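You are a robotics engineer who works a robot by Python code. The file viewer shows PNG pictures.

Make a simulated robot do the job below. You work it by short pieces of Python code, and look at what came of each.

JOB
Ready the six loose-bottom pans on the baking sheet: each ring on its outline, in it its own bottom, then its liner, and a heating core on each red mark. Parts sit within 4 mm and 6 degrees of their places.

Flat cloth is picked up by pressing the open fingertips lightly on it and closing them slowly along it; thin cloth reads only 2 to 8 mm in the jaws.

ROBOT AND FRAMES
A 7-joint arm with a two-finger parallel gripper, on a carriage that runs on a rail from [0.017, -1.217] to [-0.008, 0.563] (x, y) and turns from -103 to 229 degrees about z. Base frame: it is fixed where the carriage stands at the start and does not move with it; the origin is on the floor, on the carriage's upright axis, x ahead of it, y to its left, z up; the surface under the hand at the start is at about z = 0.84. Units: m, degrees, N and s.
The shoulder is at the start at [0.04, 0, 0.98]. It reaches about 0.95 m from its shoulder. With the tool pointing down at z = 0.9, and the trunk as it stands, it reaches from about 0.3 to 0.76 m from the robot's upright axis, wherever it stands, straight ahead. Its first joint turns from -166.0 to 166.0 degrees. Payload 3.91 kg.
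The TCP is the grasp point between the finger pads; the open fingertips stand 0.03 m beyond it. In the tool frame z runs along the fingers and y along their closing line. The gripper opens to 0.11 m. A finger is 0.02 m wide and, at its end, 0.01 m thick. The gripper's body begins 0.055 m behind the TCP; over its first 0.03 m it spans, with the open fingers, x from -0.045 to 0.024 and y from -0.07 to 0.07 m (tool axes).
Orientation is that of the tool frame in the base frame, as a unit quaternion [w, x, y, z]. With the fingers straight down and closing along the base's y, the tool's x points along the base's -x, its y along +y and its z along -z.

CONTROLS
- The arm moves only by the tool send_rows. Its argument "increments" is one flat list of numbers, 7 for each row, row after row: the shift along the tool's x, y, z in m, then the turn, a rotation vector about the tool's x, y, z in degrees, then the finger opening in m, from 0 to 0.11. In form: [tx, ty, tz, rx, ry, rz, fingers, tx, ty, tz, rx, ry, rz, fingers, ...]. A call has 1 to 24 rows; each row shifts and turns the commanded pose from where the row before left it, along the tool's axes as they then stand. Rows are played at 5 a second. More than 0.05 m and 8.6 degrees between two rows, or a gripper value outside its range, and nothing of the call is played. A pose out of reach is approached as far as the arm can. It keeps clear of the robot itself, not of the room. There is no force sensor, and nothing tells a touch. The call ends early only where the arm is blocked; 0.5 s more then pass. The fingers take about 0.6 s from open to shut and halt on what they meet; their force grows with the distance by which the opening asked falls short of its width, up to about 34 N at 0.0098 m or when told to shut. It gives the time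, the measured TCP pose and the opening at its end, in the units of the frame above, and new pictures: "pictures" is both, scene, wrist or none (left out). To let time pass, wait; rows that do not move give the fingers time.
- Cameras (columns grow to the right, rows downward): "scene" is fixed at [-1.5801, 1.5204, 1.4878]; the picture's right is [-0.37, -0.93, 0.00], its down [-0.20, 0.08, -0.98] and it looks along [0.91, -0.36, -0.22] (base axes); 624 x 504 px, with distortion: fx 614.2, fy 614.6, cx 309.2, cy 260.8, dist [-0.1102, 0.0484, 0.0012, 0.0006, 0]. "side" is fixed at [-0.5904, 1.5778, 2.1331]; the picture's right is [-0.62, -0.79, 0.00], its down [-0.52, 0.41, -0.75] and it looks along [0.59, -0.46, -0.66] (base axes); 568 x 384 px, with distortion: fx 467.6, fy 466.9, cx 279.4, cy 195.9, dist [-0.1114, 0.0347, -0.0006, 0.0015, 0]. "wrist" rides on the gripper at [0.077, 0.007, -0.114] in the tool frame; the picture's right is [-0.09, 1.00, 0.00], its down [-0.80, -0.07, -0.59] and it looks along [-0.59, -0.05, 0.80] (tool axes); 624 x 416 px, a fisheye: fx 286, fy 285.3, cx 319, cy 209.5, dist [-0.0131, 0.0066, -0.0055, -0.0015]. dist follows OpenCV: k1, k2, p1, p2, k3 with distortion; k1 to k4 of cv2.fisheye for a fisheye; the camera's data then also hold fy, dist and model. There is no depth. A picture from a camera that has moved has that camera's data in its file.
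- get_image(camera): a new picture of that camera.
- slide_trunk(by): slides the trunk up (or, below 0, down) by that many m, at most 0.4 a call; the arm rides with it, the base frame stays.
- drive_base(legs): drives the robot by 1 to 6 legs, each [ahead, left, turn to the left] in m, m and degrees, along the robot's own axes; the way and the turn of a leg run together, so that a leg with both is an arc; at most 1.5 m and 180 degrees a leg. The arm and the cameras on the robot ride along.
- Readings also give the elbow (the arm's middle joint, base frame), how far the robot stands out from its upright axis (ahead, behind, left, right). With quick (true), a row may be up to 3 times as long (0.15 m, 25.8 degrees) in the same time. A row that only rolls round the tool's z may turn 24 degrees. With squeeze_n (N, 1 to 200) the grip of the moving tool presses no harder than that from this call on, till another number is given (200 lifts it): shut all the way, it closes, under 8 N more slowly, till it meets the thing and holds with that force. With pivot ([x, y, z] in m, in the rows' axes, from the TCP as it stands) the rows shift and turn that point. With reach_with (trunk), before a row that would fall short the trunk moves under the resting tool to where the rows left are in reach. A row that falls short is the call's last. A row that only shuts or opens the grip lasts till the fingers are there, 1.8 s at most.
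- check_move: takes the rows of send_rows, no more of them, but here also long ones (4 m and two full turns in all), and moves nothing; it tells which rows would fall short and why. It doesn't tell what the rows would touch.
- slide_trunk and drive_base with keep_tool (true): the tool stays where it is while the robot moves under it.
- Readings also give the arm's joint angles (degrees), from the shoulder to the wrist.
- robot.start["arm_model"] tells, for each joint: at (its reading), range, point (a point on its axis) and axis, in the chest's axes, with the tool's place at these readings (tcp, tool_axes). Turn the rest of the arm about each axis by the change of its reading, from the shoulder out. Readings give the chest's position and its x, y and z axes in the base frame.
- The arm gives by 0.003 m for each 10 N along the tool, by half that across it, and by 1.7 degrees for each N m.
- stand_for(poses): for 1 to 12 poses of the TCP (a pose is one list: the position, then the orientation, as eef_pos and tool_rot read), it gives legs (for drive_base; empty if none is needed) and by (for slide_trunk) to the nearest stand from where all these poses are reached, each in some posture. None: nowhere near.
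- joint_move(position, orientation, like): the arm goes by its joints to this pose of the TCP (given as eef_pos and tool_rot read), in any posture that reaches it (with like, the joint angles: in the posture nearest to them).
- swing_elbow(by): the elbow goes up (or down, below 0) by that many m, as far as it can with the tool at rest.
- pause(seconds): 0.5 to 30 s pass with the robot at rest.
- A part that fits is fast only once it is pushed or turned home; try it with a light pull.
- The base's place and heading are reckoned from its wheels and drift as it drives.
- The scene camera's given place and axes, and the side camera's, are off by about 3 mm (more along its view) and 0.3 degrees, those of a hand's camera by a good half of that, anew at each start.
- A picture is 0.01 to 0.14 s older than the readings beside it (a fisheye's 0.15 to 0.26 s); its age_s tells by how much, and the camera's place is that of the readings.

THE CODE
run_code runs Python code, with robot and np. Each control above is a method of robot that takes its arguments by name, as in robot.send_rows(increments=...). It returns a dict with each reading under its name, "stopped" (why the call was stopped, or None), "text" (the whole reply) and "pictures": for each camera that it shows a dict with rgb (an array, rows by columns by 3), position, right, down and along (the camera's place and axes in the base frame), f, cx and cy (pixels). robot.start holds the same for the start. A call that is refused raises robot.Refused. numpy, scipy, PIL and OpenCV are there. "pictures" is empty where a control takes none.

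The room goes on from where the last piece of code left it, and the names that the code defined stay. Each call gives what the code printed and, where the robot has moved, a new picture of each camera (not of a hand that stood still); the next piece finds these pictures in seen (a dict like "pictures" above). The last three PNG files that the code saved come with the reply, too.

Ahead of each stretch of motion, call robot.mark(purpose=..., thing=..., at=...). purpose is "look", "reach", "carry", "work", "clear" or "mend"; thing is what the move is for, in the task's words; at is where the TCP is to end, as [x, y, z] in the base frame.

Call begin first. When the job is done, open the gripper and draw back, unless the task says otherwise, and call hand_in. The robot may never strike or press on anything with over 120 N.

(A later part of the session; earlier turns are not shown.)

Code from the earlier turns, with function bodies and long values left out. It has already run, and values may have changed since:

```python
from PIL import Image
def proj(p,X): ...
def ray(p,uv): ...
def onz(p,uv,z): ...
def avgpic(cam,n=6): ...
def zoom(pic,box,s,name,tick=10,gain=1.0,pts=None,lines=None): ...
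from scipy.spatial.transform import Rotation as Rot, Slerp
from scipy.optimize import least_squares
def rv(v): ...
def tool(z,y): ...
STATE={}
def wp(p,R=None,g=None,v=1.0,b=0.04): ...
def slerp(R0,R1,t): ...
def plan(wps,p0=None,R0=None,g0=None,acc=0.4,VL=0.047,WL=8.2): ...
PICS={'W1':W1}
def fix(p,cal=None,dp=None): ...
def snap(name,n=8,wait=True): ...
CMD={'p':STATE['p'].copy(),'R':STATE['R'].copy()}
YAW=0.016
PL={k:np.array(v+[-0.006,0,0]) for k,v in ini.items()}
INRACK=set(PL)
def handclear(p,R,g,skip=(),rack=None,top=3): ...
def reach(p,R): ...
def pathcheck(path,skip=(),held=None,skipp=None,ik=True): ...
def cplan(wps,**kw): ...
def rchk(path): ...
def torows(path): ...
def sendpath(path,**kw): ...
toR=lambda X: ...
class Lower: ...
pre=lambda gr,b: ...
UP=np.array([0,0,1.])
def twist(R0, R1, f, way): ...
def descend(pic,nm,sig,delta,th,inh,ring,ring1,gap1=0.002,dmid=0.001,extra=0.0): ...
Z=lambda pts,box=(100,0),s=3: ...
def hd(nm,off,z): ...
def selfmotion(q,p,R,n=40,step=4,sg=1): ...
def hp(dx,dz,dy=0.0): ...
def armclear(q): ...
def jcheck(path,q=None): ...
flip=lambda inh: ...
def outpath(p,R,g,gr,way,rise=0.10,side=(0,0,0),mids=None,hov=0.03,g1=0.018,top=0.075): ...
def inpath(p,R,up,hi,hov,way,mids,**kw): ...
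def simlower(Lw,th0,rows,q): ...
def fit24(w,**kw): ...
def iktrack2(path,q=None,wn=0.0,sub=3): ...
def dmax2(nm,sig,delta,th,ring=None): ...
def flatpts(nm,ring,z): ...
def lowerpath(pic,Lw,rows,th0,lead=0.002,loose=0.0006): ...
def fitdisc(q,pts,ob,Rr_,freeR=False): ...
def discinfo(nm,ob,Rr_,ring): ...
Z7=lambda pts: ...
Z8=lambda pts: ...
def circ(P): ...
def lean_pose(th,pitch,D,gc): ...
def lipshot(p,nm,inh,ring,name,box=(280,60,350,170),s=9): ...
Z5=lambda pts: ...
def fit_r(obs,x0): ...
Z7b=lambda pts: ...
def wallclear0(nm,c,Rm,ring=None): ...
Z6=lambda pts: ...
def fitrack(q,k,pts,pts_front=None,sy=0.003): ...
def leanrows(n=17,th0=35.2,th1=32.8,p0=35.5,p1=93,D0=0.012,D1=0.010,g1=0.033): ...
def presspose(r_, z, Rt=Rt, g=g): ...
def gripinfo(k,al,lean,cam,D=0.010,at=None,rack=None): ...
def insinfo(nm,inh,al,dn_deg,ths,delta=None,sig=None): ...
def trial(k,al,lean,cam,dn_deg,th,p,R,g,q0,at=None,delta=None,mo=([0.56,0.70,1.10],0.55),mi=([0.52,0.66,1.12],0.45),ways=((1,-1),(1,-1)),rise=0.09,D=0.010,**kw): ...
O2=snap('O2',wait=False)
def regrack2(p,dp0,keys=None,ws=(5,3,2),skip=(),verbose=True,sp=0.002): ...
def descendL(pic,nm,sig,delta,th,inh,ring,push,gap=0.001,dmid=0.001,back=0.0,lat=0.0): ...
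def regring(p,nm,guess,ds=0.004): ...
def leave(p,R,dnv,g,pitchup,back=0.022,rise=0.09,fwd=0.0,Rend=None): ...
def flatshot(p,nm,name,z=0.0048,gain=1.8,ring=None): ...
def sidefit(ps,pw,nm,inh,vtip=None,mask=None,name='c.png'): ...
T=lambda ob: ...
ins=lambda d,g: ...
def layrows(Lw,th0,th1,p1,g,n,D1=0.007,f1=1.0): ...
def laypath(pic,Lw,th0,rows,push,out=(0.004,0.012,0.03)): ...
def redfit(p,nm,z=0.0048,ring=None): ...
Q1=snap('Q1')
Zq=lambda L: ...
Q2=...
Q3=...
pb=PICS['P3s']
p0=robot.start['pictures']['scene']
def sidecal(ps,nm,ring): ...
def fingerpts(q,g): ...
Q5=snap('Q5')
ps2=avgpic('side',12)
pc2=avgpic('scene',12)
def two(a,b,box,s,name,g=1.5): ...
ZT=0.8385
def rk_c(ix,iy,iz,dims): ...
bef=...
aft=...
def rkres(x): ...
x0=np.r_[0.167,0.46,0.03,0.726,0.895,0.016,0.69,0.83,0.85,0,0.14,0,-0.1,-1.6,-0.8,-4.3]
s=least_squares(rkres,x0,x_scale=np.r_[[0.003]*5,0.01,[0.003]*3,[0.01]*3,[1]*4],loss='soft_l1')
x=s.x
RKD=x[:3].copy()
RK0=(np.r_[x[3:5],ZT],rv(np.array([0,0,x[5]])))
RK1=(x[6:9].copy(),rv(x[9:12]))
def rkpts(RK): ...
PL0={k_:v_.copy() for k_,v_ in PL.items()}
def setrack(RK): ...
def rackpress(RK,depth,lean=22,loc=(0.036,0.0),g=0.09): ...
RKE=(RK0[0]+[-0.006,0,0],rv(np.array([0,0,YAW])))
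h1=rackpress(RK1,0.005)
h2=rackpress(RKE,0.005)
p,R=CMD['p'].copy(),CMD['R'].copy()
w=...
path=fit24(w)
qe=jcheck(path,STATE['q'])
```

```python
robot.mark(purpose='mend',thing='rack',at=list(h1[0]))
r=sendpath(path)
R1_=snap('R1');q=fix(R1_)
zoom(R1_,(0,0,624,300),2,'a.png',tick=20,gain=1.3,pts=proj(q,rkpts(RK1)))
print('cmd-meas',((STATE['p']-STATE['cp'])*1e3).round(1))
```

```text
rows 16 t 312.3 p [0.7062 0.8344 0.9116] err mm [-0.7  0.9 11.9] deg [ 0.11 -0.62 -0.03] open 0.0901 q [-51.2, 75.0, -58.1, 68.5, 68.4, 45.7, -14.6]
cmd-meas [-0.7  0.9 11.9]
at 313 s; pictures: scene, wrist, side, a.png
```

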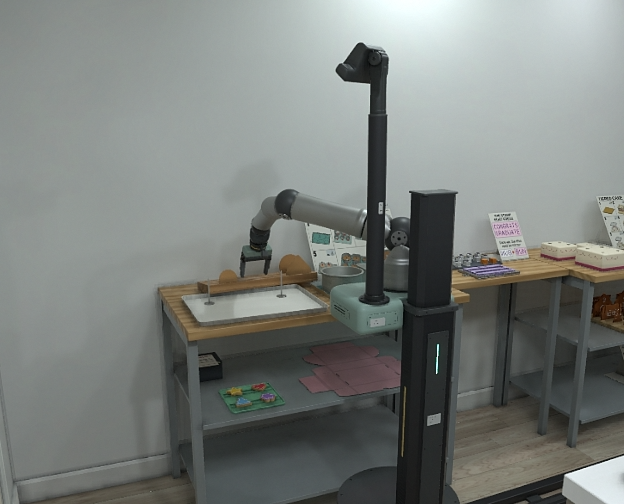

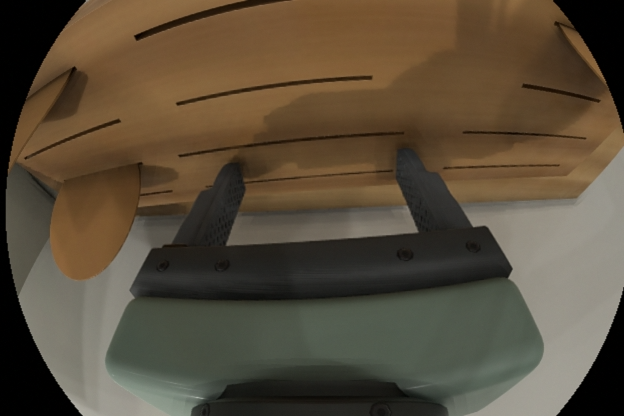

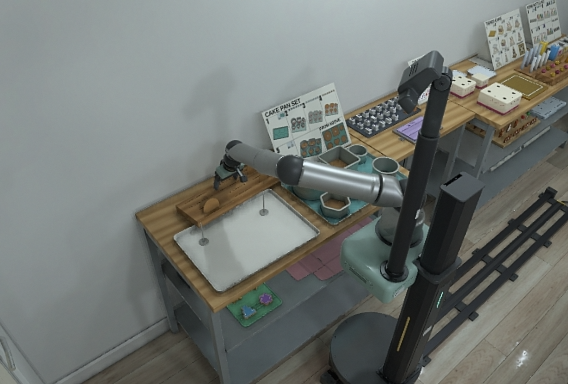

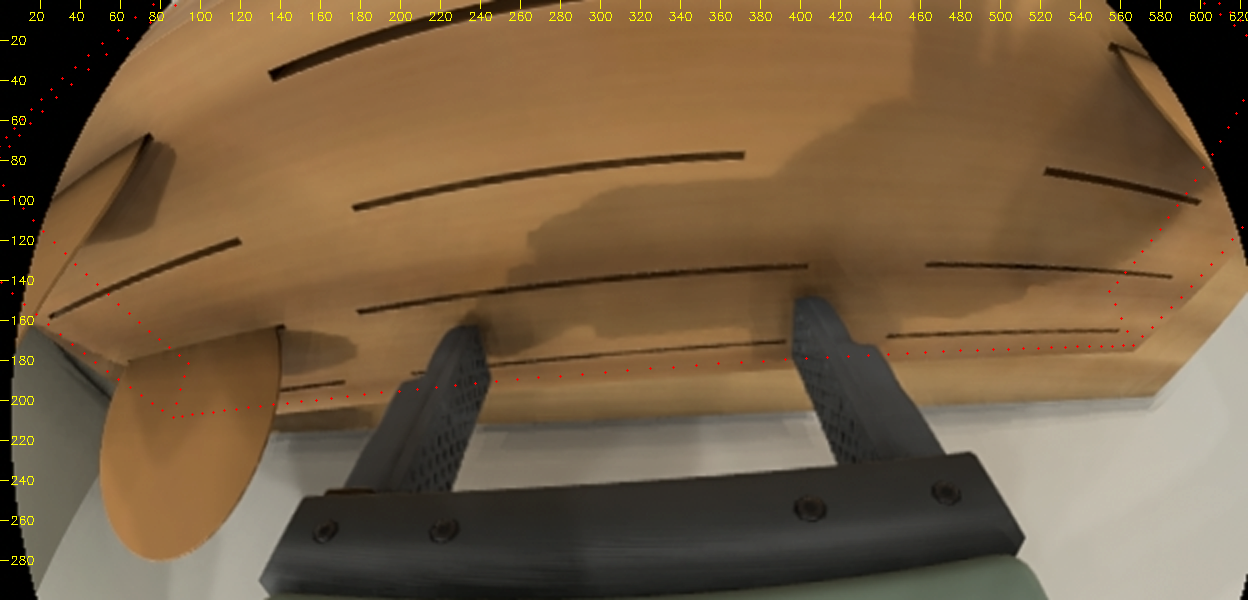

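```python
pa=STATE['cp']+[0,0,0.0058];Ra_=STATE['cR'].copy();pe=h2[0]+[0,0,0.0052];Re_=h2[1]
CMD['p']=STATE['cp'].copy();CMD['R']=Ra_.copy()
def along(f): return pa+(pe-pa)*f,slerp(Ra_,Re_,f)
path=cplan([wp(*along(0.02),0.09,v=0.1,b=0.002),wp(*along(0.33),0.09,v=0.13)])
robot.mark(purpose='mend',thing='rack',at=list(pe))
r=sendpath(path);CMD['p']=STATE['cp'].copy();CMD['R']=STATE['cR'].copy()
R2_=snap('R2',wait=False)
Image.fromarray(np.vstack([zoom(R1_,(0,0,624,240),2,None,tick=20,gain=1.3),zoom(R2_,(0,0,624,240),2,None,tick=20,gain=1.3)])).save('a.png')
ps3=avgpic('side',8);two(ps2,ps3,(150,130,320,260),5,'b.png',1.3)
```

```text
rows 6 t 314.4 p [0.7216 0.8532 0.9078] err mm [-1.3 -0.   4.1] deg [ 0.14 -0.14  0.3 ] open 0.0901 q [-49.4, 77.8, -59.2, 60.6, 66.0, 48.7, -7.8]
at 314 s; pictures: scene, wrist, side, a.png, b.png
```

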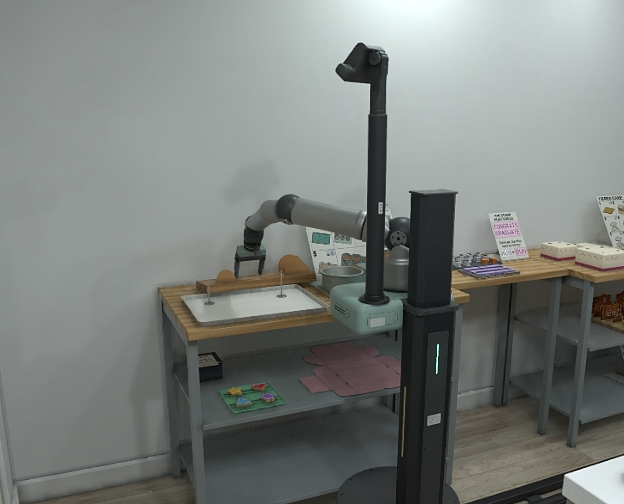

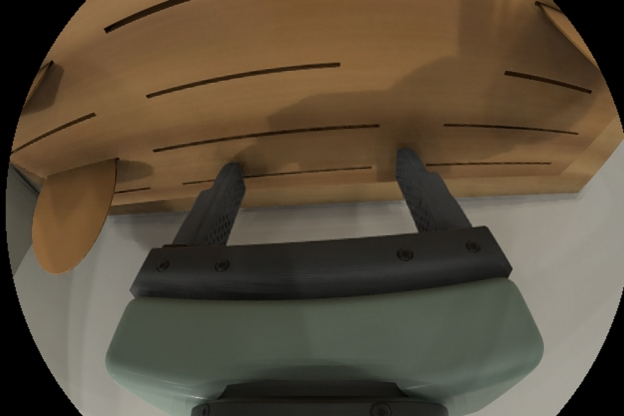

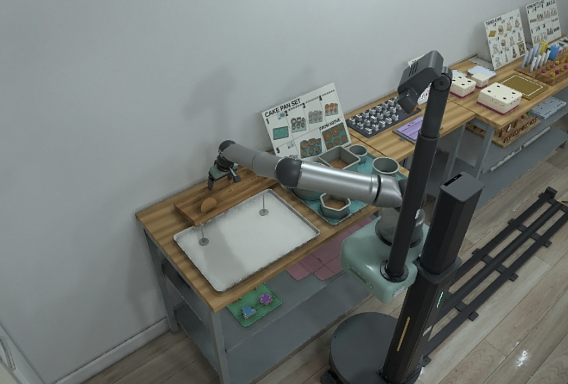

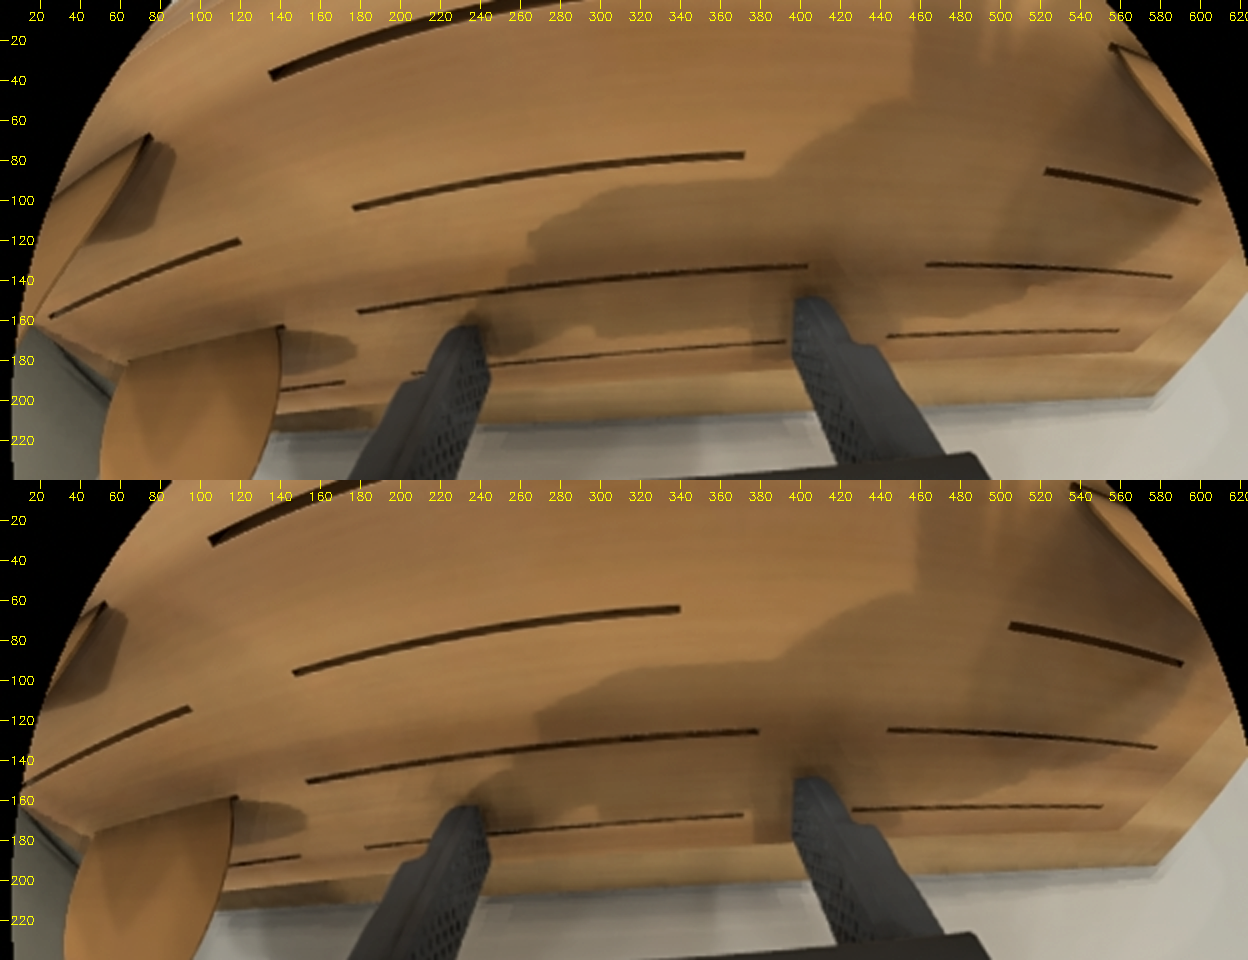

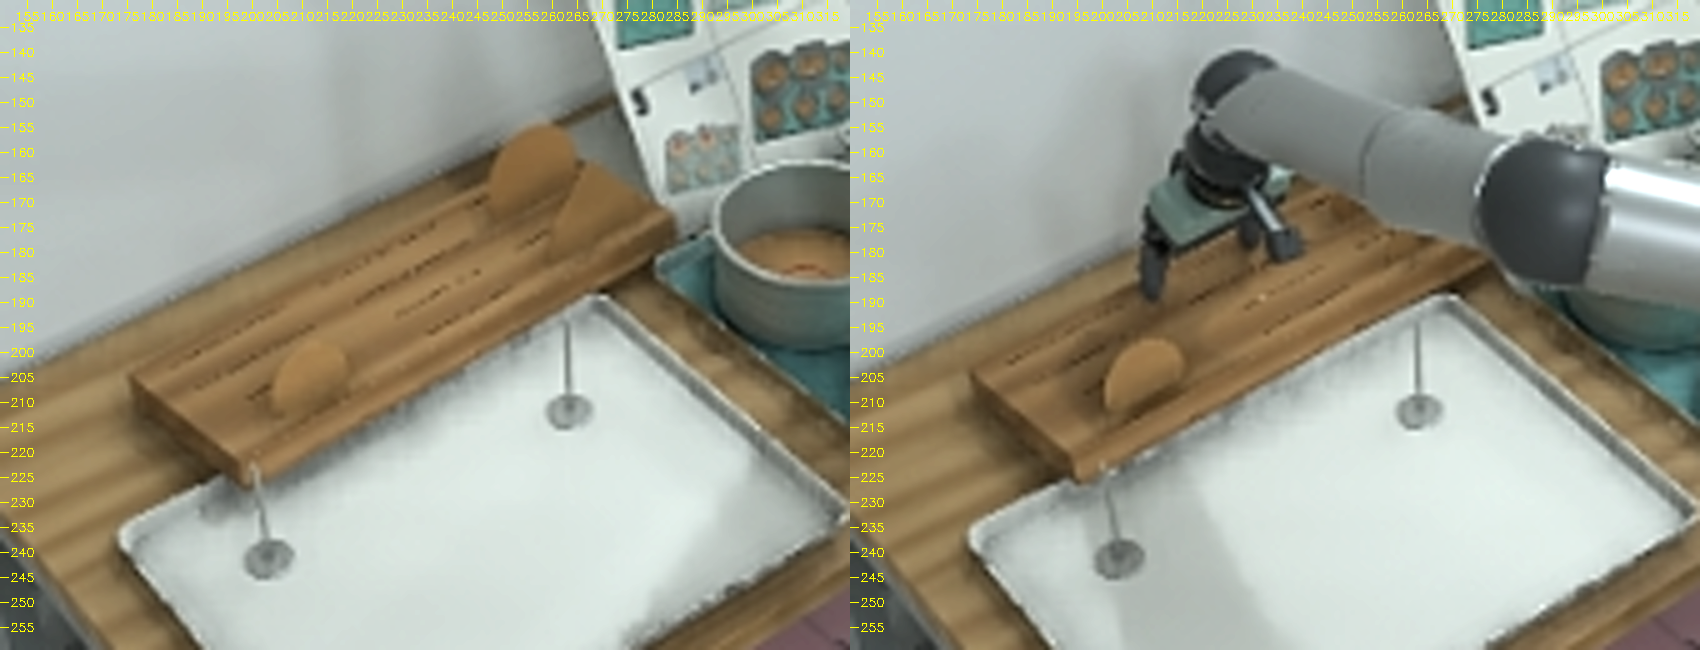

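```python
F1=np.array([(353,208),(745,155),(358,312),(808,266),(926,265),(1172,277),(1045,171),(1200,202),(888,336),(1119,330),(785,341),(241,241),(270,77)])/2-0.25
F2=np.array([(293,673-480),(680,609-480),(307,781-480),(759,731-480),(888,730-480),(1157,747-480),(1009,625-480),(1183,664-480),(851,810-480),(1102,806-480),(743,815-480),(191,709-480),(209,542-480)])/2-0.25
def onplane(q,uv,RK):
    r=ray(q,uv);n=RK[1][:,2];c=RK[0]+n*RKD[2];return q['position']+r*(((c-q['position'])@n)/(r@n))[:,None]
R1_['dp']=np.array([-0.002,0,-0.003,0,0,0]);R2_['dp']=R1_['dp'].copy()
RKa=(RK1[0]+[0,0,0.002],RK1[1])
X1=onplane(fix(R1_),F1,RKa);Lc=(X1-RKa[0])@RKa[1];print(Lc.round(4))
def fitRK(q,uv,Lc,RK):
    def un(x): return RK[0]+x[:3],rv(x[3:])@RK[1]
    s=least_squares(lambda x:np.r_[(proj(q,un(x)[0]+Lc@un(x)[1].T)-uv).ravel()/0.7,x/[0.05,0.05,0.01,0.02,0.1,0.1]],np.zeros(6),x_scale=[0.003]*3+[0.01]*3,loss='soft_l1');print('shift',(s.x[:3]*1e3).round(1),np.degrees(s.x[3:]).round(2),'rms',np.sqrt(np.mean(s.fun**2)).round(2));return un(s.x)
RK2=fitRK(fix(R2_),F2,Lc,RKa);print(RK2[0],np.degrees(Rot.from_matrix(RK2[1]).as_rotvec()))
q=fix(R2_);print('contact local',(q['t']+q['R']@[0.01,0,0.03]-RK2[0])@RK2[1])
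```

```text
[[-0.0176 -0.0577  0.0298]
 [-0.0179  0.0289  0.0298]
 [ 0.0207 -0.0761  0.0298]
 [ 0.02    0.0483  0.0298]
 [ 0.0201  0.0831  0.0298]
 [ 0.0193  0.1945  0.0298]
 [-0.0182  0.1051  0.0298]
 [-0.019   0.1759  0.0298]
 [ 0.0569  0.0827  0.0298]
 [ 0.0559  0.1921  0.0298]
 [ 0.0569  0.0474  0.0298]
 [-0.0169 -0.0934  0.0298]
 [-0.0565 -0.0589  0.0298]]
shift [ 8.7  6.  -0.8] [ 0.01 -0.89 -1.78] rms 0.43
[0.6786 0.8367 0.8486] [0.0016 5.4511 2.5927]
contact local [0.041  0.0161 0.0295]
at 314 s; pictures: none, as the robot has not moved
```

```python
loc=(0.041,0.016);h0=rackpress(RK2,0,22,loc);e0=STATE['p']-h0[0];print(e0)
RKE=(np.r_[0.720,0.890,ZT+0.002],rv(np.array([0,0,YAW])));he=rackpress(RKE,0.011,26,loc);pe=he[0]+e0+np.array([0.002,0.003,0]);print(pe,reach(pe,he[1]))
pa=STATE['p']-UP*0.0105;pa[:2]=CMD['p'][:2]
path=cplan([wp(pa,CMD['R'],0.09,v=0.1,b=0.002),wp(pe,he[1],0.09,v=0.14)]);jcheck(path,STATE['q']);t_=rchk(path);print(t_)
if 'every row is in reach' in t_:
    robot.mark(purpose='mend',thing='rack',at=list(pe))
    r=sendpath(path);CMD['p']=STATE['cp'].copy();CMD['R']=STATE['cR'].copy()
    R3_=snap('R3',wait=False);R3_['dp']=R1_['dp'].copy()
    zoom(R3_,(0,0,624,300),2,'a.png',tick=20,gain=1.3,pts=proj(fix(R3_),RKE[0]+Lc@RKE[1].T))
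    ps3=avgpic('side',8);two(pb,ps3,(140,130,310,260),5,'b.png',1.3)
```

```text
[ 0.0021 -0.0014  0.0018]
[0.7606 0.9082 0.8924] 0.7295767828328176
   q end [-43.  88. -65.  34.  62.  53.  14.] margins [115.  30.  82.  32.  98.  62. 158.] max step 3.0 err 0.0001 arm (115, 'corea') elbow end [0.33 0.8  1.14]
every row is in reach
STOPPED stopped in row 9: the arm was blocked; the commanded pose is now the measured one time: 316.6
eef_pos: [0.7425, 0.8843, 0.9064]
tool_rot: [0.211, -0.018, 0.977, 0.004]
opening: 0.0902
joint angles: [-47.2, 81.9, -61.1, 49.5, 63.3, 49.9, 2.4]
elbow: [0.3123, 0.8218, 1.1758]
joints allow a turn about the tool's z of: [170.0, -210.0]
trunk travel left (down, up): [-0.585, 0.005]
robot x, y, heading: [-0.008, 0.5616, 0.5]
stands out: [0.777, 0.209, 0.374, 1.991]
chest position: [-0.0077, 0.5631, 1.14]
chest axes: [[1.0, 0.0098, 0.0004], [-0.0098, 1.0, 0.0002], [-0.0004, -0.0002, 1.0]]
stopped in row 9: the arm was blocked; the commanded pose is now the measured one
rows 12 t 316.6 p [0.7425 0.8843 0.9064] err mm [-18.1 -23.9  14. ] deg [-0.03  1.63  1.2 ] open 0.0902 q [-47.2, 81.9, -61.1, 49.5, 63.3, 49.9, 2.4]
at 317 s; pictures: scene, wrist, side, a.png, b.png
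```

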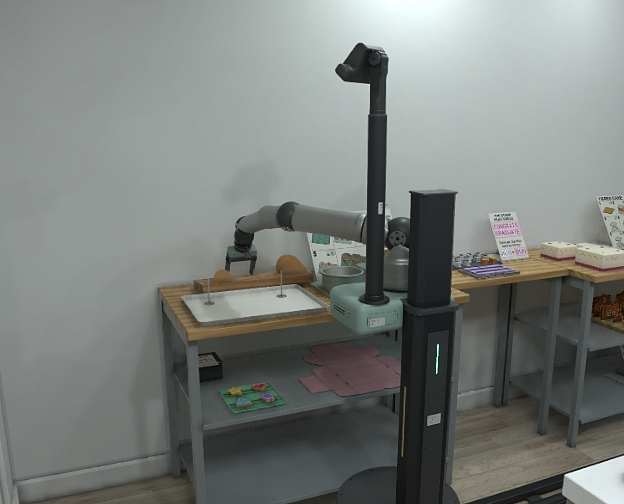

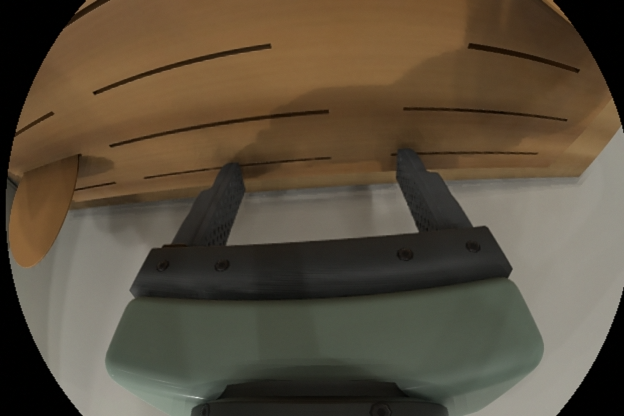

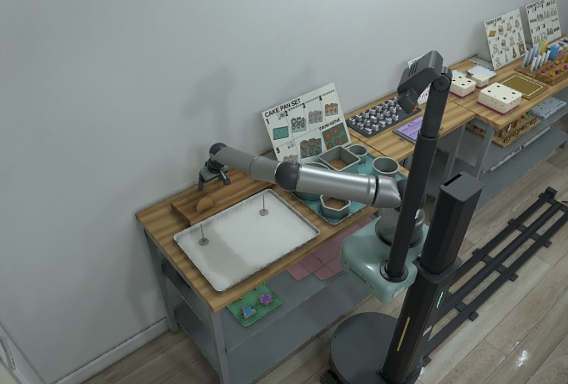

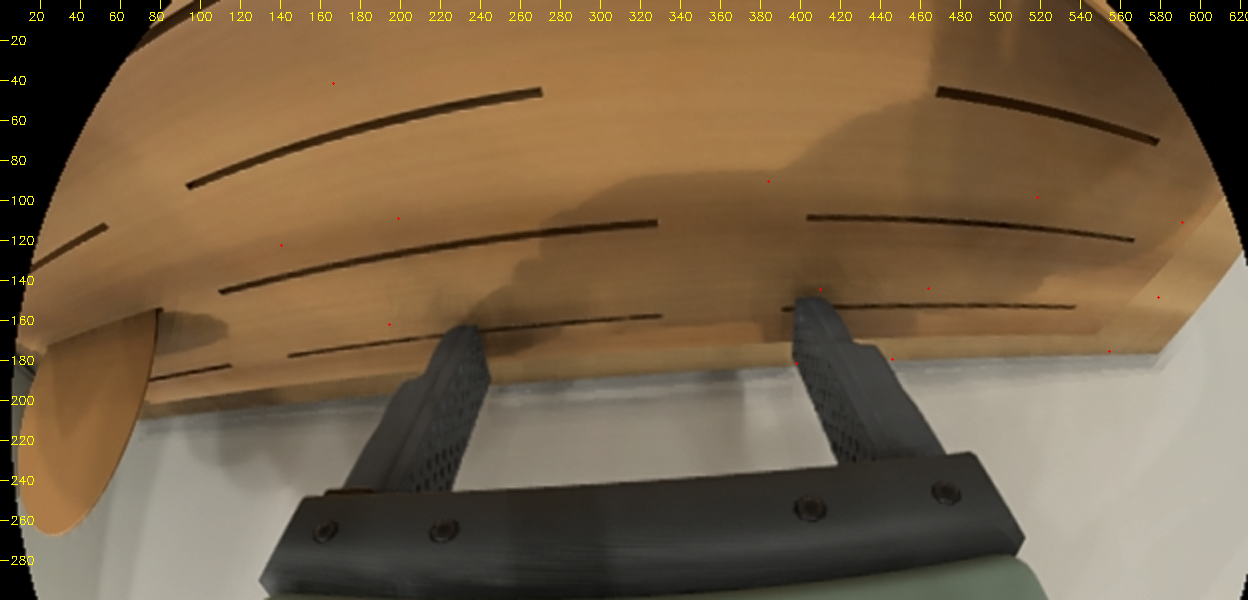

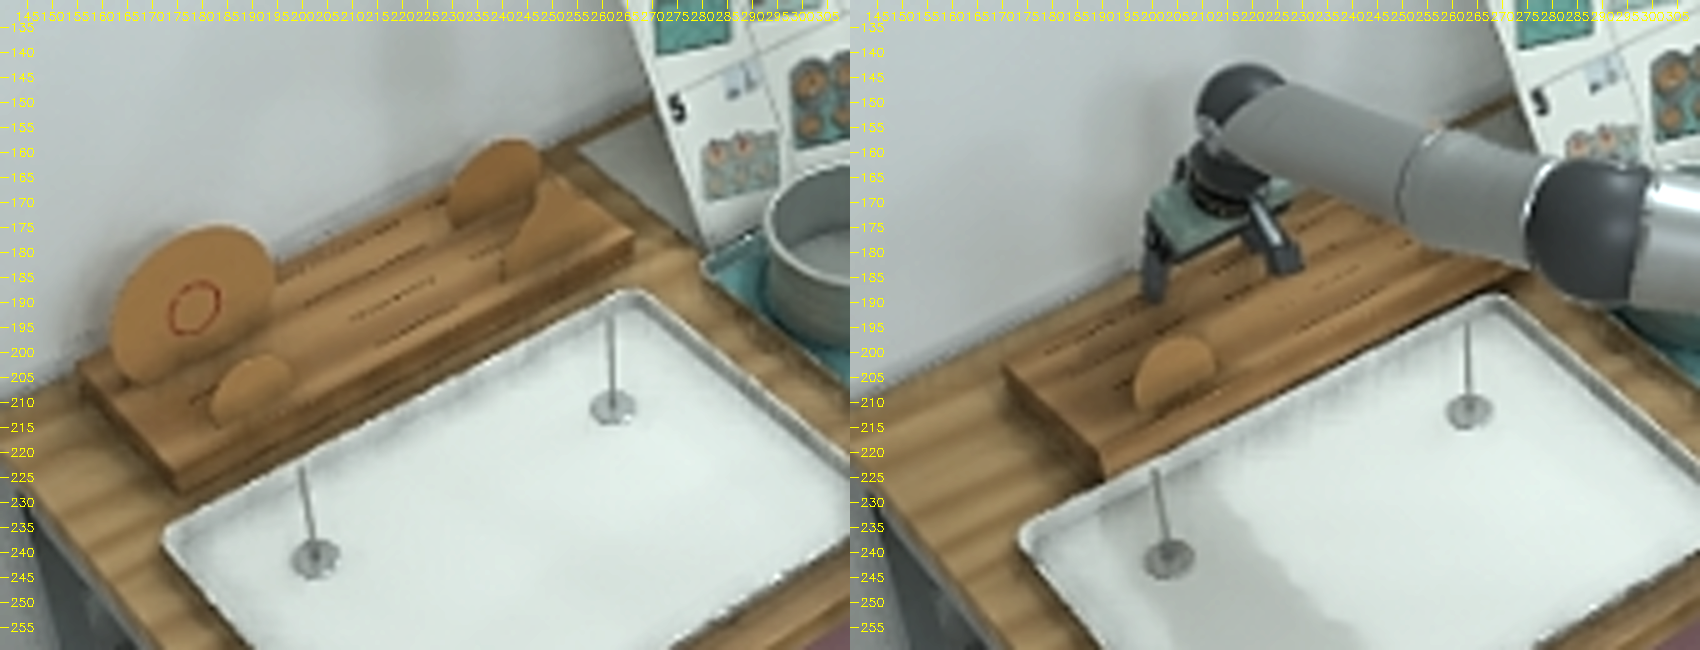

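```python
F3=np.array([(187,187),(543,91),(220,292),(658,222),(807,217),(1135,240),(937,91),(1160,142),(782,309),(1076,307),(662,316),(107,226)])/2-0.25
RK3=fitRK(fix(R3_),F3,Lc[:12],RK2);print(RK3[0],np.degrees(Rot.from_matrix(RK3[1]).as_rotvec()))
q=fix(R3_);print('contact local',(q['t']+q['R']@[0.01,0,0.03]-RK3[0])@RK3[1],'from home',(RK3[0]-RK0[0]).round(4))
for ii in [(-1,-1,0),(-1,-1,1),(-1,1,0),(-1,1,1),(1,-1,0),(1,-1,1),(1,1,0),(1,1,1)]: print(ii,(RK3[0]+RK3[1]@rk_c(*ii,RKD)).round(3))
CMD['p']=STATE['p'].copy();CMD['R']=STATE['R'].copy()
pc3=avgpic('scene',8)
zoom(ps3,(150,140,310,250),7,'b.png',gain=1.3,pts=proj(ps3,rkpts(RK3))+x[12:14])
Image.fromarray(np.vstack([zoom(pc3,(170,245,340,310),8,None,gain=1.4,pts=proj(pc3,rkpts(RK3))+x[14:16]),zoom(pc3,(170,245,340,310),8,None,gain=1.4)])).save('a.png')
# card and tray edges
print('tray',[onz(ps3,np.array(u_)-x[12:14],0.858).round(3) for u_ in ((173.0,237),(268,188.3))],'sheet corner',onz(ps2,np.array((280.3,182.5))-x[12:14],0.858).round(3),'card base',[onz(pb,np.array(u_)-x[12:14],ZT+0.002).round(3) for u_ in ((254.3,159),(280,178))])
```

```text
shift [ 9.8  7.8 -2.3] [ 0.08 -1.16 -1.47] rms 0.67
[0.6884 0.8446 0.8463] [0.1293 4.2891 1.127 ]
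contact local [0.054  0.041  0.0288] from home [-0.0389 -0.0481  0.0078]
(-1, -1, 0) [0.614 0.619 0.852]
(-1, -1, 1) [0.616 0.619 0.881]
(-1, 1, 0) [0.605 1.067 0.853]
(-1, 1, 1) [0.608 1.067 0.883]
(1, -1, 0) [0.771 0.622 0.84 ]
(1, -1, 1) [0.774 0.622 0.869]
(1, 1, 0) [0.763 1.07  0.841]
(1, 1, 1) [0.765 1.07  0.871]
tray [array([0.593, 1.151, 0.858]), array([0.595, 0.702, 0.858])] sheet corner [0.592 0.638 0.858] card base [array([0.812, 0.615, 0.84 ]), array([0.633, 0.607, 0.84 ])]
at 317 s; pictures: b.png, a.png
```

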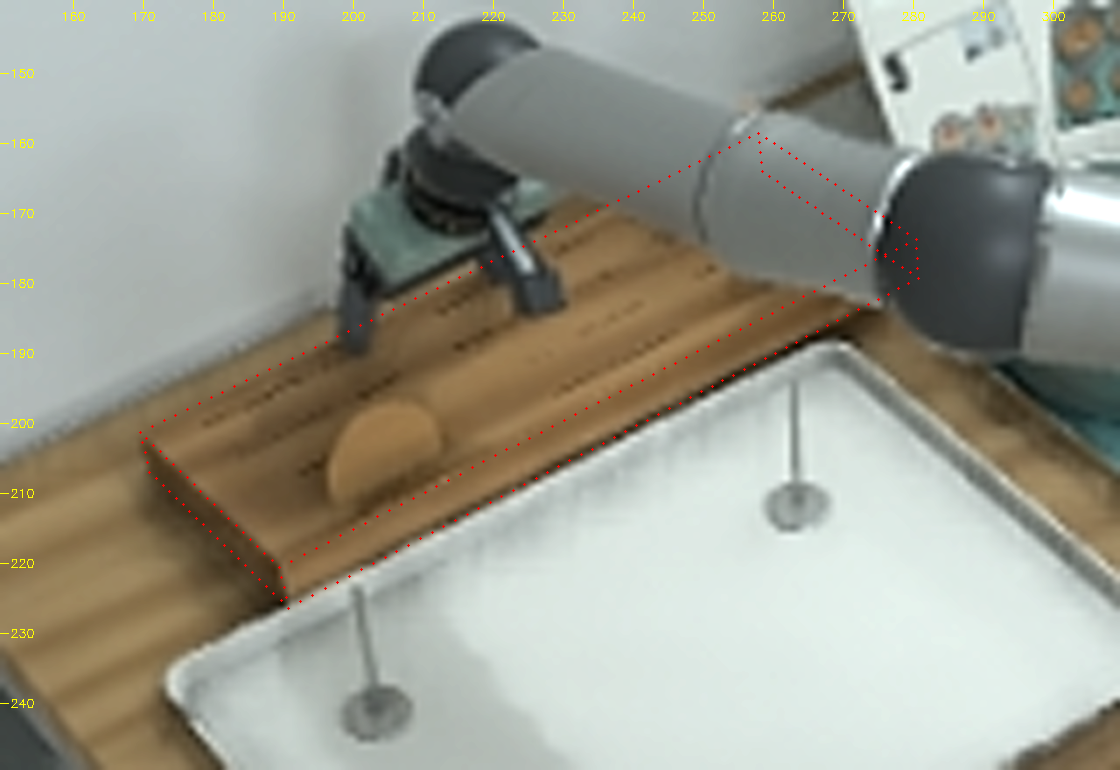

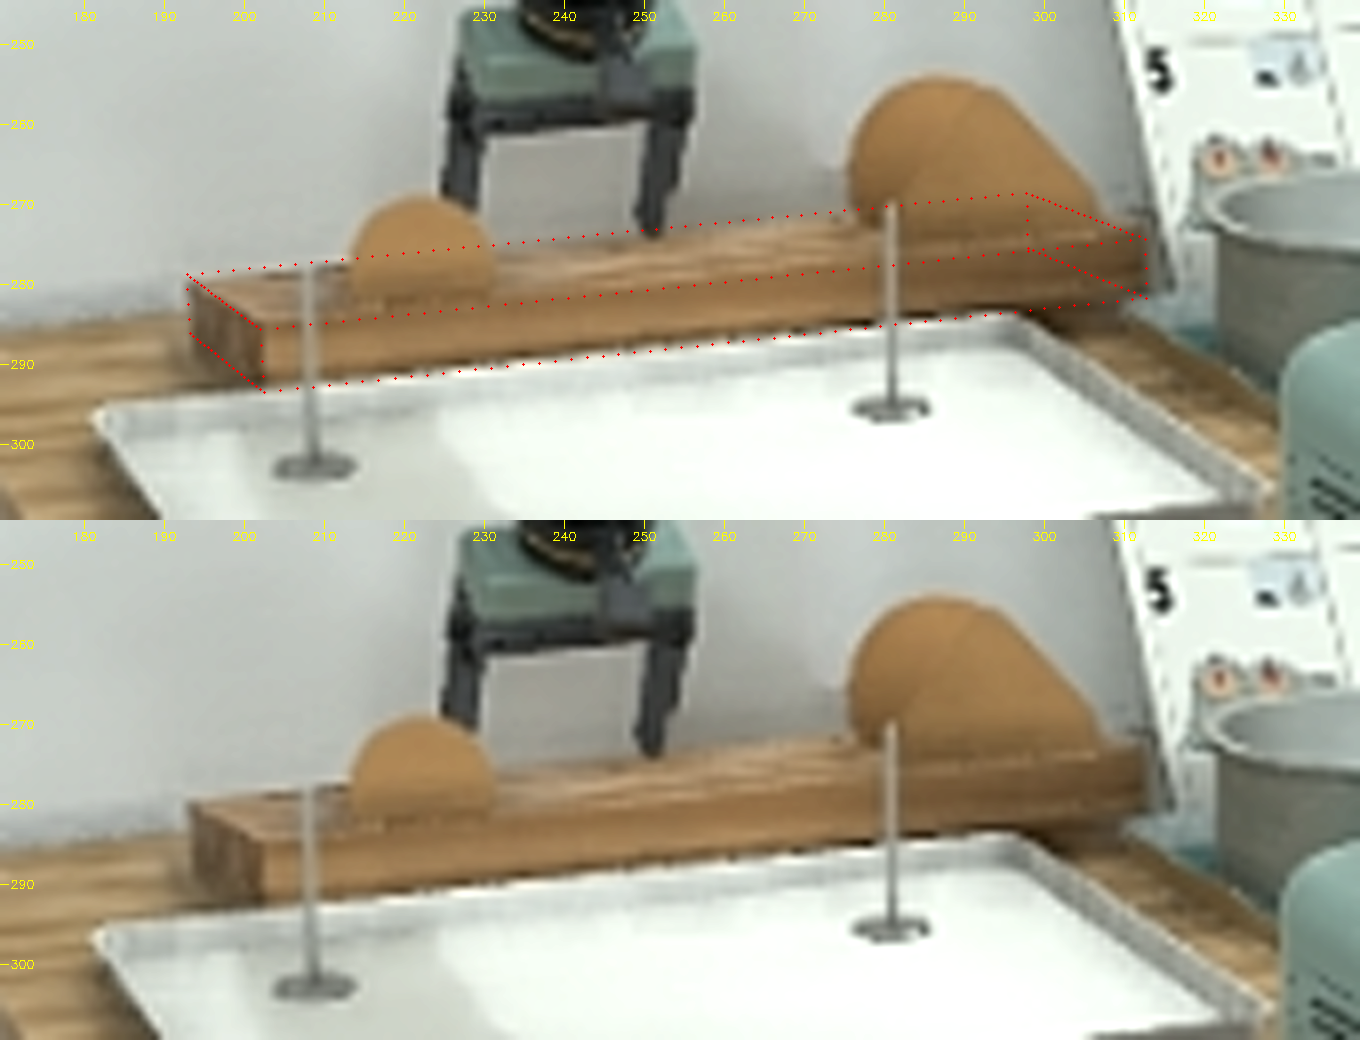

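```python
setrack(RK3);p,R=STATE['p'].copy(),STATE['R'].copy();ct=p+R@[0.01,0,0.03];print(ct,np.degrees(Rot.from_matrix(R).as_rotvec()),R.round(3))
ey=np.array([-np.sin(YAW+0.003),np.cos(YAW+0.003),0]);ex=np.cross(ey,UP)
def leanpose(c,lean): l=np.radians(lean);Rr=tool(ex*np.sin(l)-UP*np.cos(l),ey);return c-Rr@[0.01,0,0.03],Rr
w=[wp(*leanpose(ct+ex*0.001-UP*0.0065,25.5),0.09,v=0.1,b=0.001),wp(*leanpose(ct+ex*0.007+ey*0.001-UP*0.0075,27),0.09,v=0.12,b=0.003),wp(*leanpose(ct+[0.036,0.042,-0.009],36),0.09,v=0.2)]
path=cplan(w);pathcheck(path,skip=('rack','table'));jcheck(path,STATE['q']);print(rchk(path));print(np.round(torows(path),4))
setrack(RKE);print(handclear(path[-1]['p'],path[-1]['R'],0.09,skip=('table',),top=5));setrack(RK3)
```

```text
[0.7458 0.8844 0.8749] [ -2.8668 155.6028   0.6371] [[-0.91  -0.037  0.412]
 [-0.034  0.999  0.015]
 [-0.413  0.    -0.911]]
rows 9 max reach 0.721 min 0.702 hand [(('small', 'L'), 4.7, 8, 'body'), ('wall', 46.0, 8, 'finger'), ('tray', 56.7, 8, 'body'), (('medium', 'L'), 82.4, 0, 'finger')]
   q end [-48.  89. -67.  40.  62.  41.  14.] margins [116.  29.  80.  38. 100.  66. 158.] max step 2.0 err 0.0001 arm (94, "('small', 'L')") elbow end [0.31 0.82 1.13]
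every row is in reach
[[ 0.0013  0.      0.0033  0.2388 -0.6063  0.4976  0.09  ]
 [ 0.0007  0.0001  0.0032  0.2053 -0.6793  0.4261  0.09  ]
 [-0.0028  0.0007  0.0021  0.0001 -0.9932  0.0003  0.09  ]
 [-0.0036  0.0051  0.0024  0.     -1.4514  0.      0.09  ]
 [-0.0038  0.0073  0.0026 -0.     -1.6397  0.      0.09  ]
 [-0.0037  0.0073  0.0027  0.     -1.6397 -0.      0.09  ]
 [-0.0036  0.0073  0.0028  0.     -1.6397  0.      0.09  ]
 [-0.0036  0.0073  0.0029 -0.     -1.6397 -0.      0.09  ]
 [-0.0028  0.006   0.0024  0.     -1.337  -0.      0.09  ]]
[(-6.1, 'rack', 'finger'), (46.0, 'wall', 'finger'), (55.9, ('small', 'L'), 'body'), (56.7, 'tray', 'body'), (78.3, ('medium', 'L'), 'finger')]
at 317 s; pictures: scene, wrist, side
```

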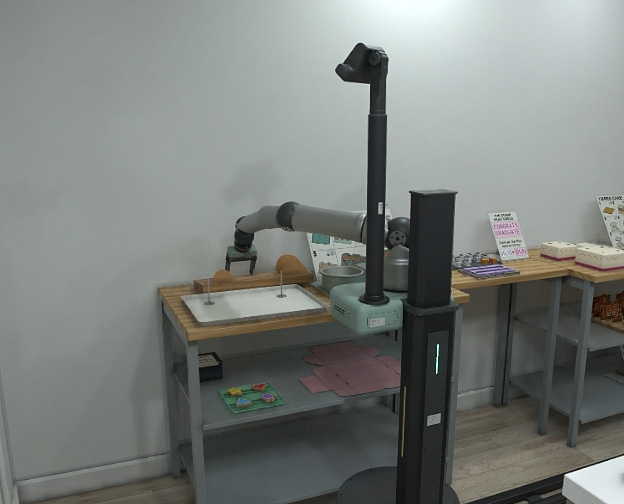

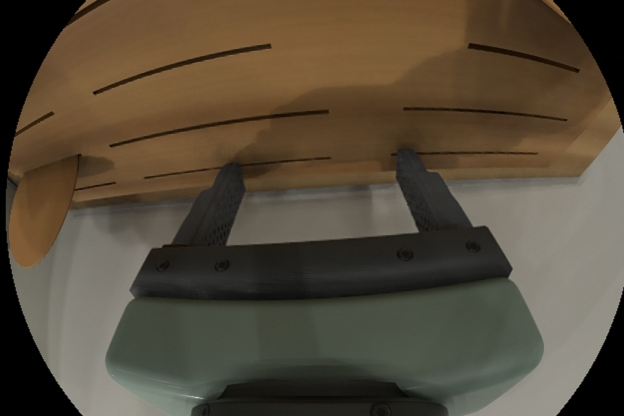

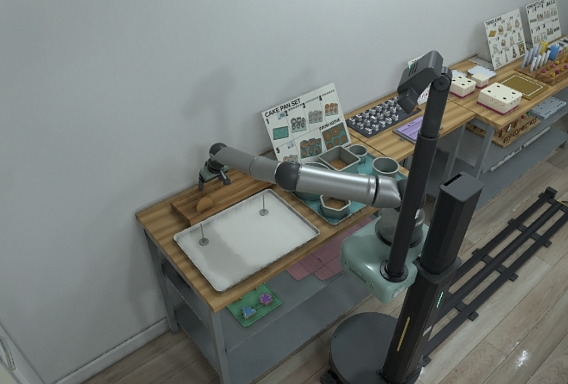

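```python
w=[wp(*leanpose(ct+ex*0.001-UP*0.0065,25.5),0.09,v=0.1,b=0.001),wp(*leanpose(ct+ex*0.007+ey*0.001-UP*0.0072,27),0.09,v=0.1,b=0.003),wp(*leanpose(ct+[0.036,0.040,-0.009],33),0.09,v=0.14)]
path=cplan(w);pathcheck(path,skip=('rack','table'));t_=rchk(path);print(t_)
if 'every row is in reach' in t_:
    robot.mark(purpose='mend',thing='rack',at=list(path[-1]['p']))
    r=sendpath(path)
    if not r['stopped']: CMD['p']=STATE['cp'].copy();CMD['R']=STATE['cR'].copy()
    R4_=snap('R4',wait=False);R4_['dp']=R1_['dp'].copy()
    zoom(R4_,(0,0,624,300),2,'a.png',tick=20,gain=1.3,pts=proj(fix(R4_),RKE[0]+Lc@RKE[1].T))
    ps3=avgpic('side',8);two(pb,ps3,(140,130,310,260),5,'b.png',1.3)
```

```text
rows 11 max reach 0.728 min 0.702 hand [(('small', 'L'), 10.6, 10, 'body'), ('wall', 45.4, 10, 'finger'), ('tray', 64.8, 10, 'body'), (('medium', 'L'), 82.3, 1, 'finger')]
every row is in reach
rows 11 t 319.1 p [0.7735 0.922  0.9011] err mm [-0.3 -2.3  4.5] deg [-0.37  0.11 -0.24] open 0.0901 q [-44.6, 88.4, -66.1, 34.8, 59.7, 46.3, 16.5]
at 319 s; pictures: scene, wrist, side, a.png, b.png
```

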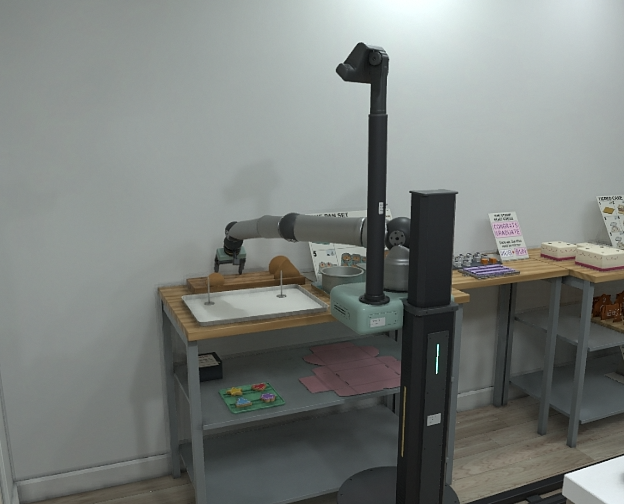

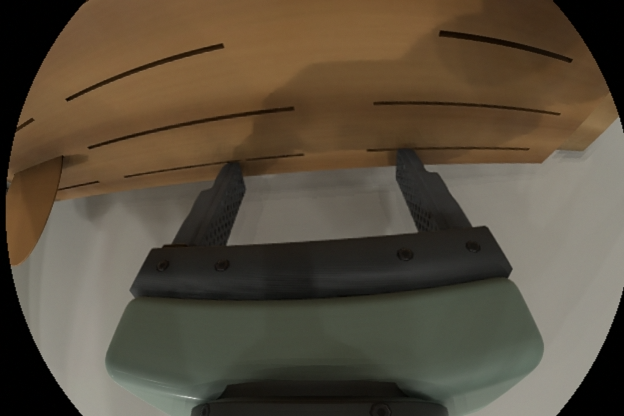

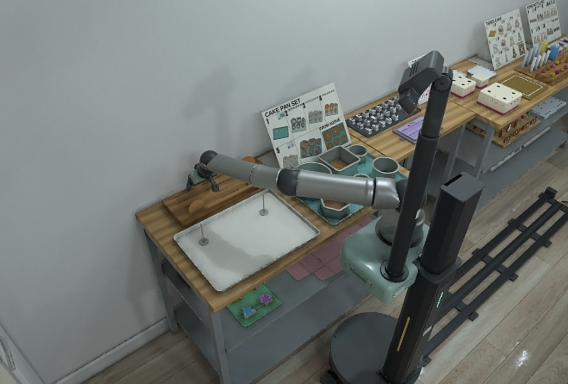

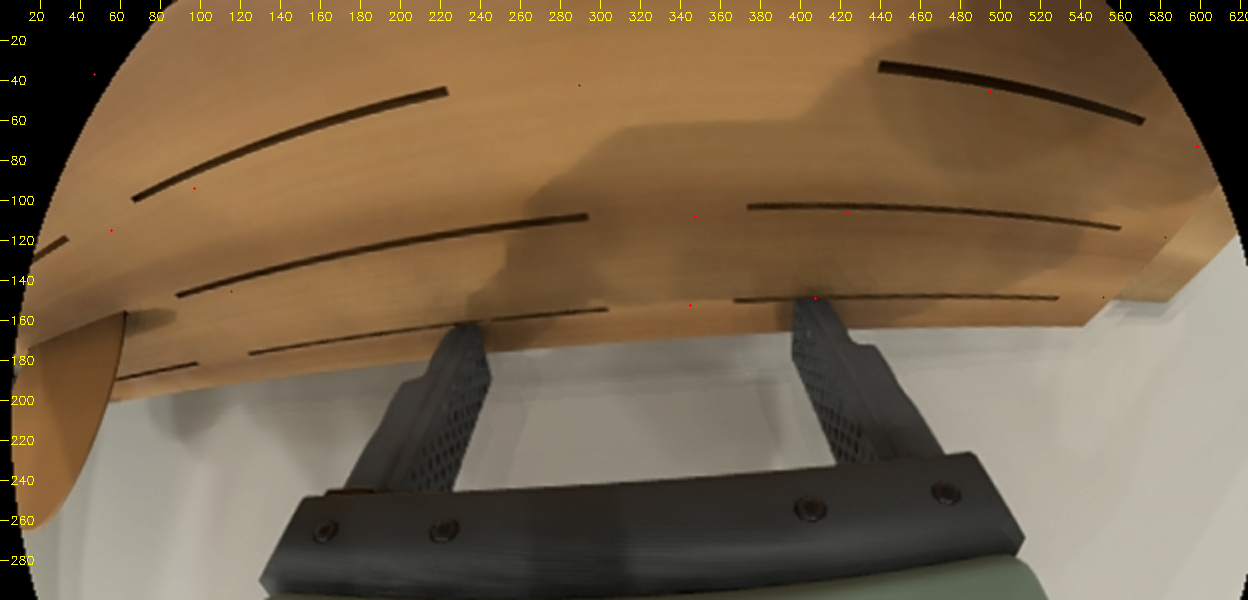

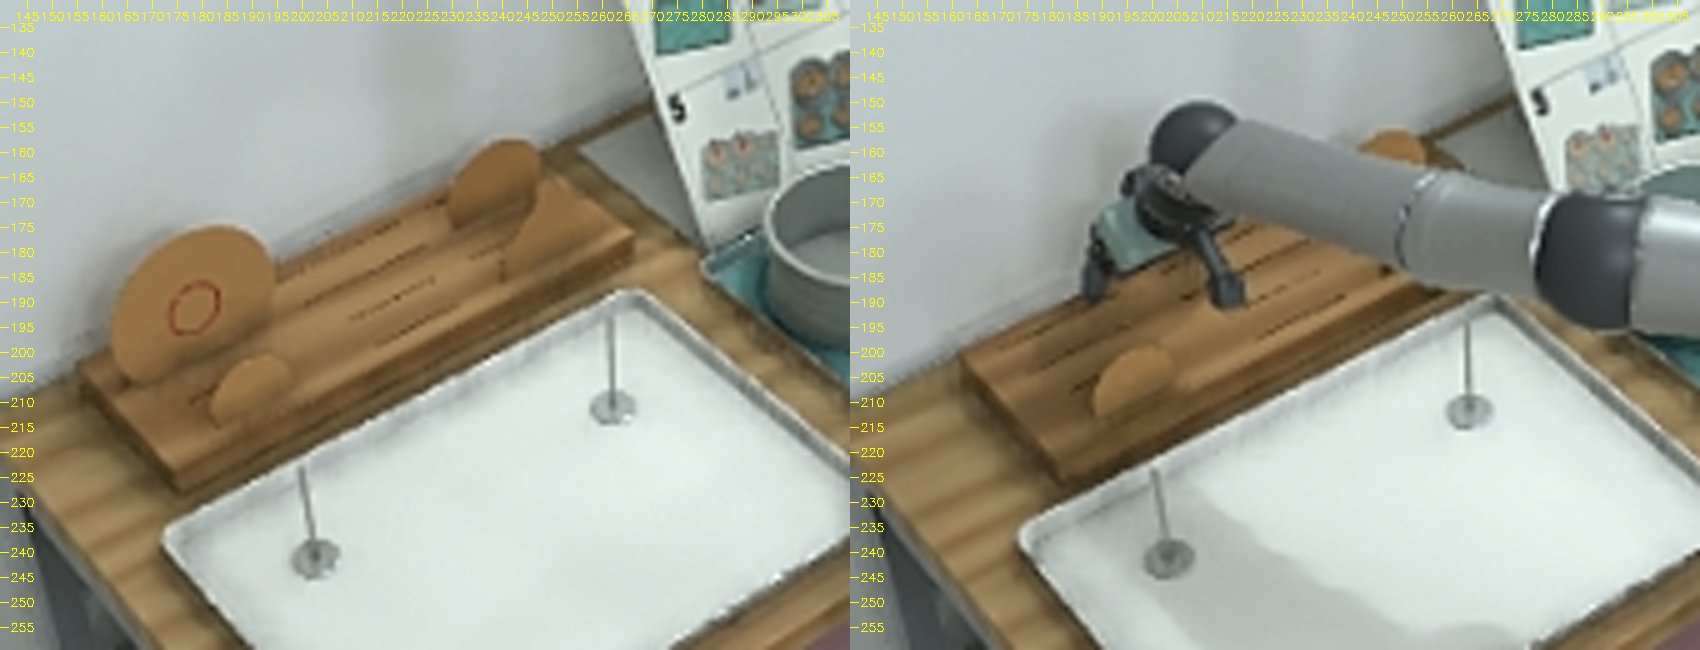

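```python
F4=np.array([(132,200),(448,91),(176,295),(589,216),(747,207),(1121,229),(879,66),(1145,121),(733,301),(1059,298),(608,309),(68,238)])/2-0.25
RK4=fitRK(fix(R4_),F4,Lc[:12],RKE);print(RK4[0],np.degrees(Rot.from_matrix(RK4[1]).as_rotvec()))
q=fix(R4_);print('contact local',(q['t']+q['R']@[0.01,0,0.03]-RK4[0])@RK4[1],'from home',(RK4[0]-RK0[0]).round(4))
pc3=avgpic('scene',8)
zoom(ps3,(150,140,310,250),7,'b.png',gain=1.3,pts=proj(ps3,rkpts(RK4))+x[12:14])
Image.fromarray(np.vstack([zoom(p0,(170,245,340,310),8,None,gain=1.4,pts=proj(pc3,rkpts(RK0))+x[14:16]),zoom(pc3,(170,245,340,310),8,None,gain=1.4,pts=proj(pc3,rkpts(RK4))+x[14:16])])).save('a.png')
```

```text
shift [ -0.9 -23.   -1.7] [ 0.34 -1.99 -0.48] rms 0.97
[0.7191 0.867  0.8388] [ 0.3288 -1.995   0.4337]
contact local [0.0601 0.056  0.028 ] from home [-0.0081 -0.0257  0.0003]
at 319 s; pictures: b.png, a.png
```

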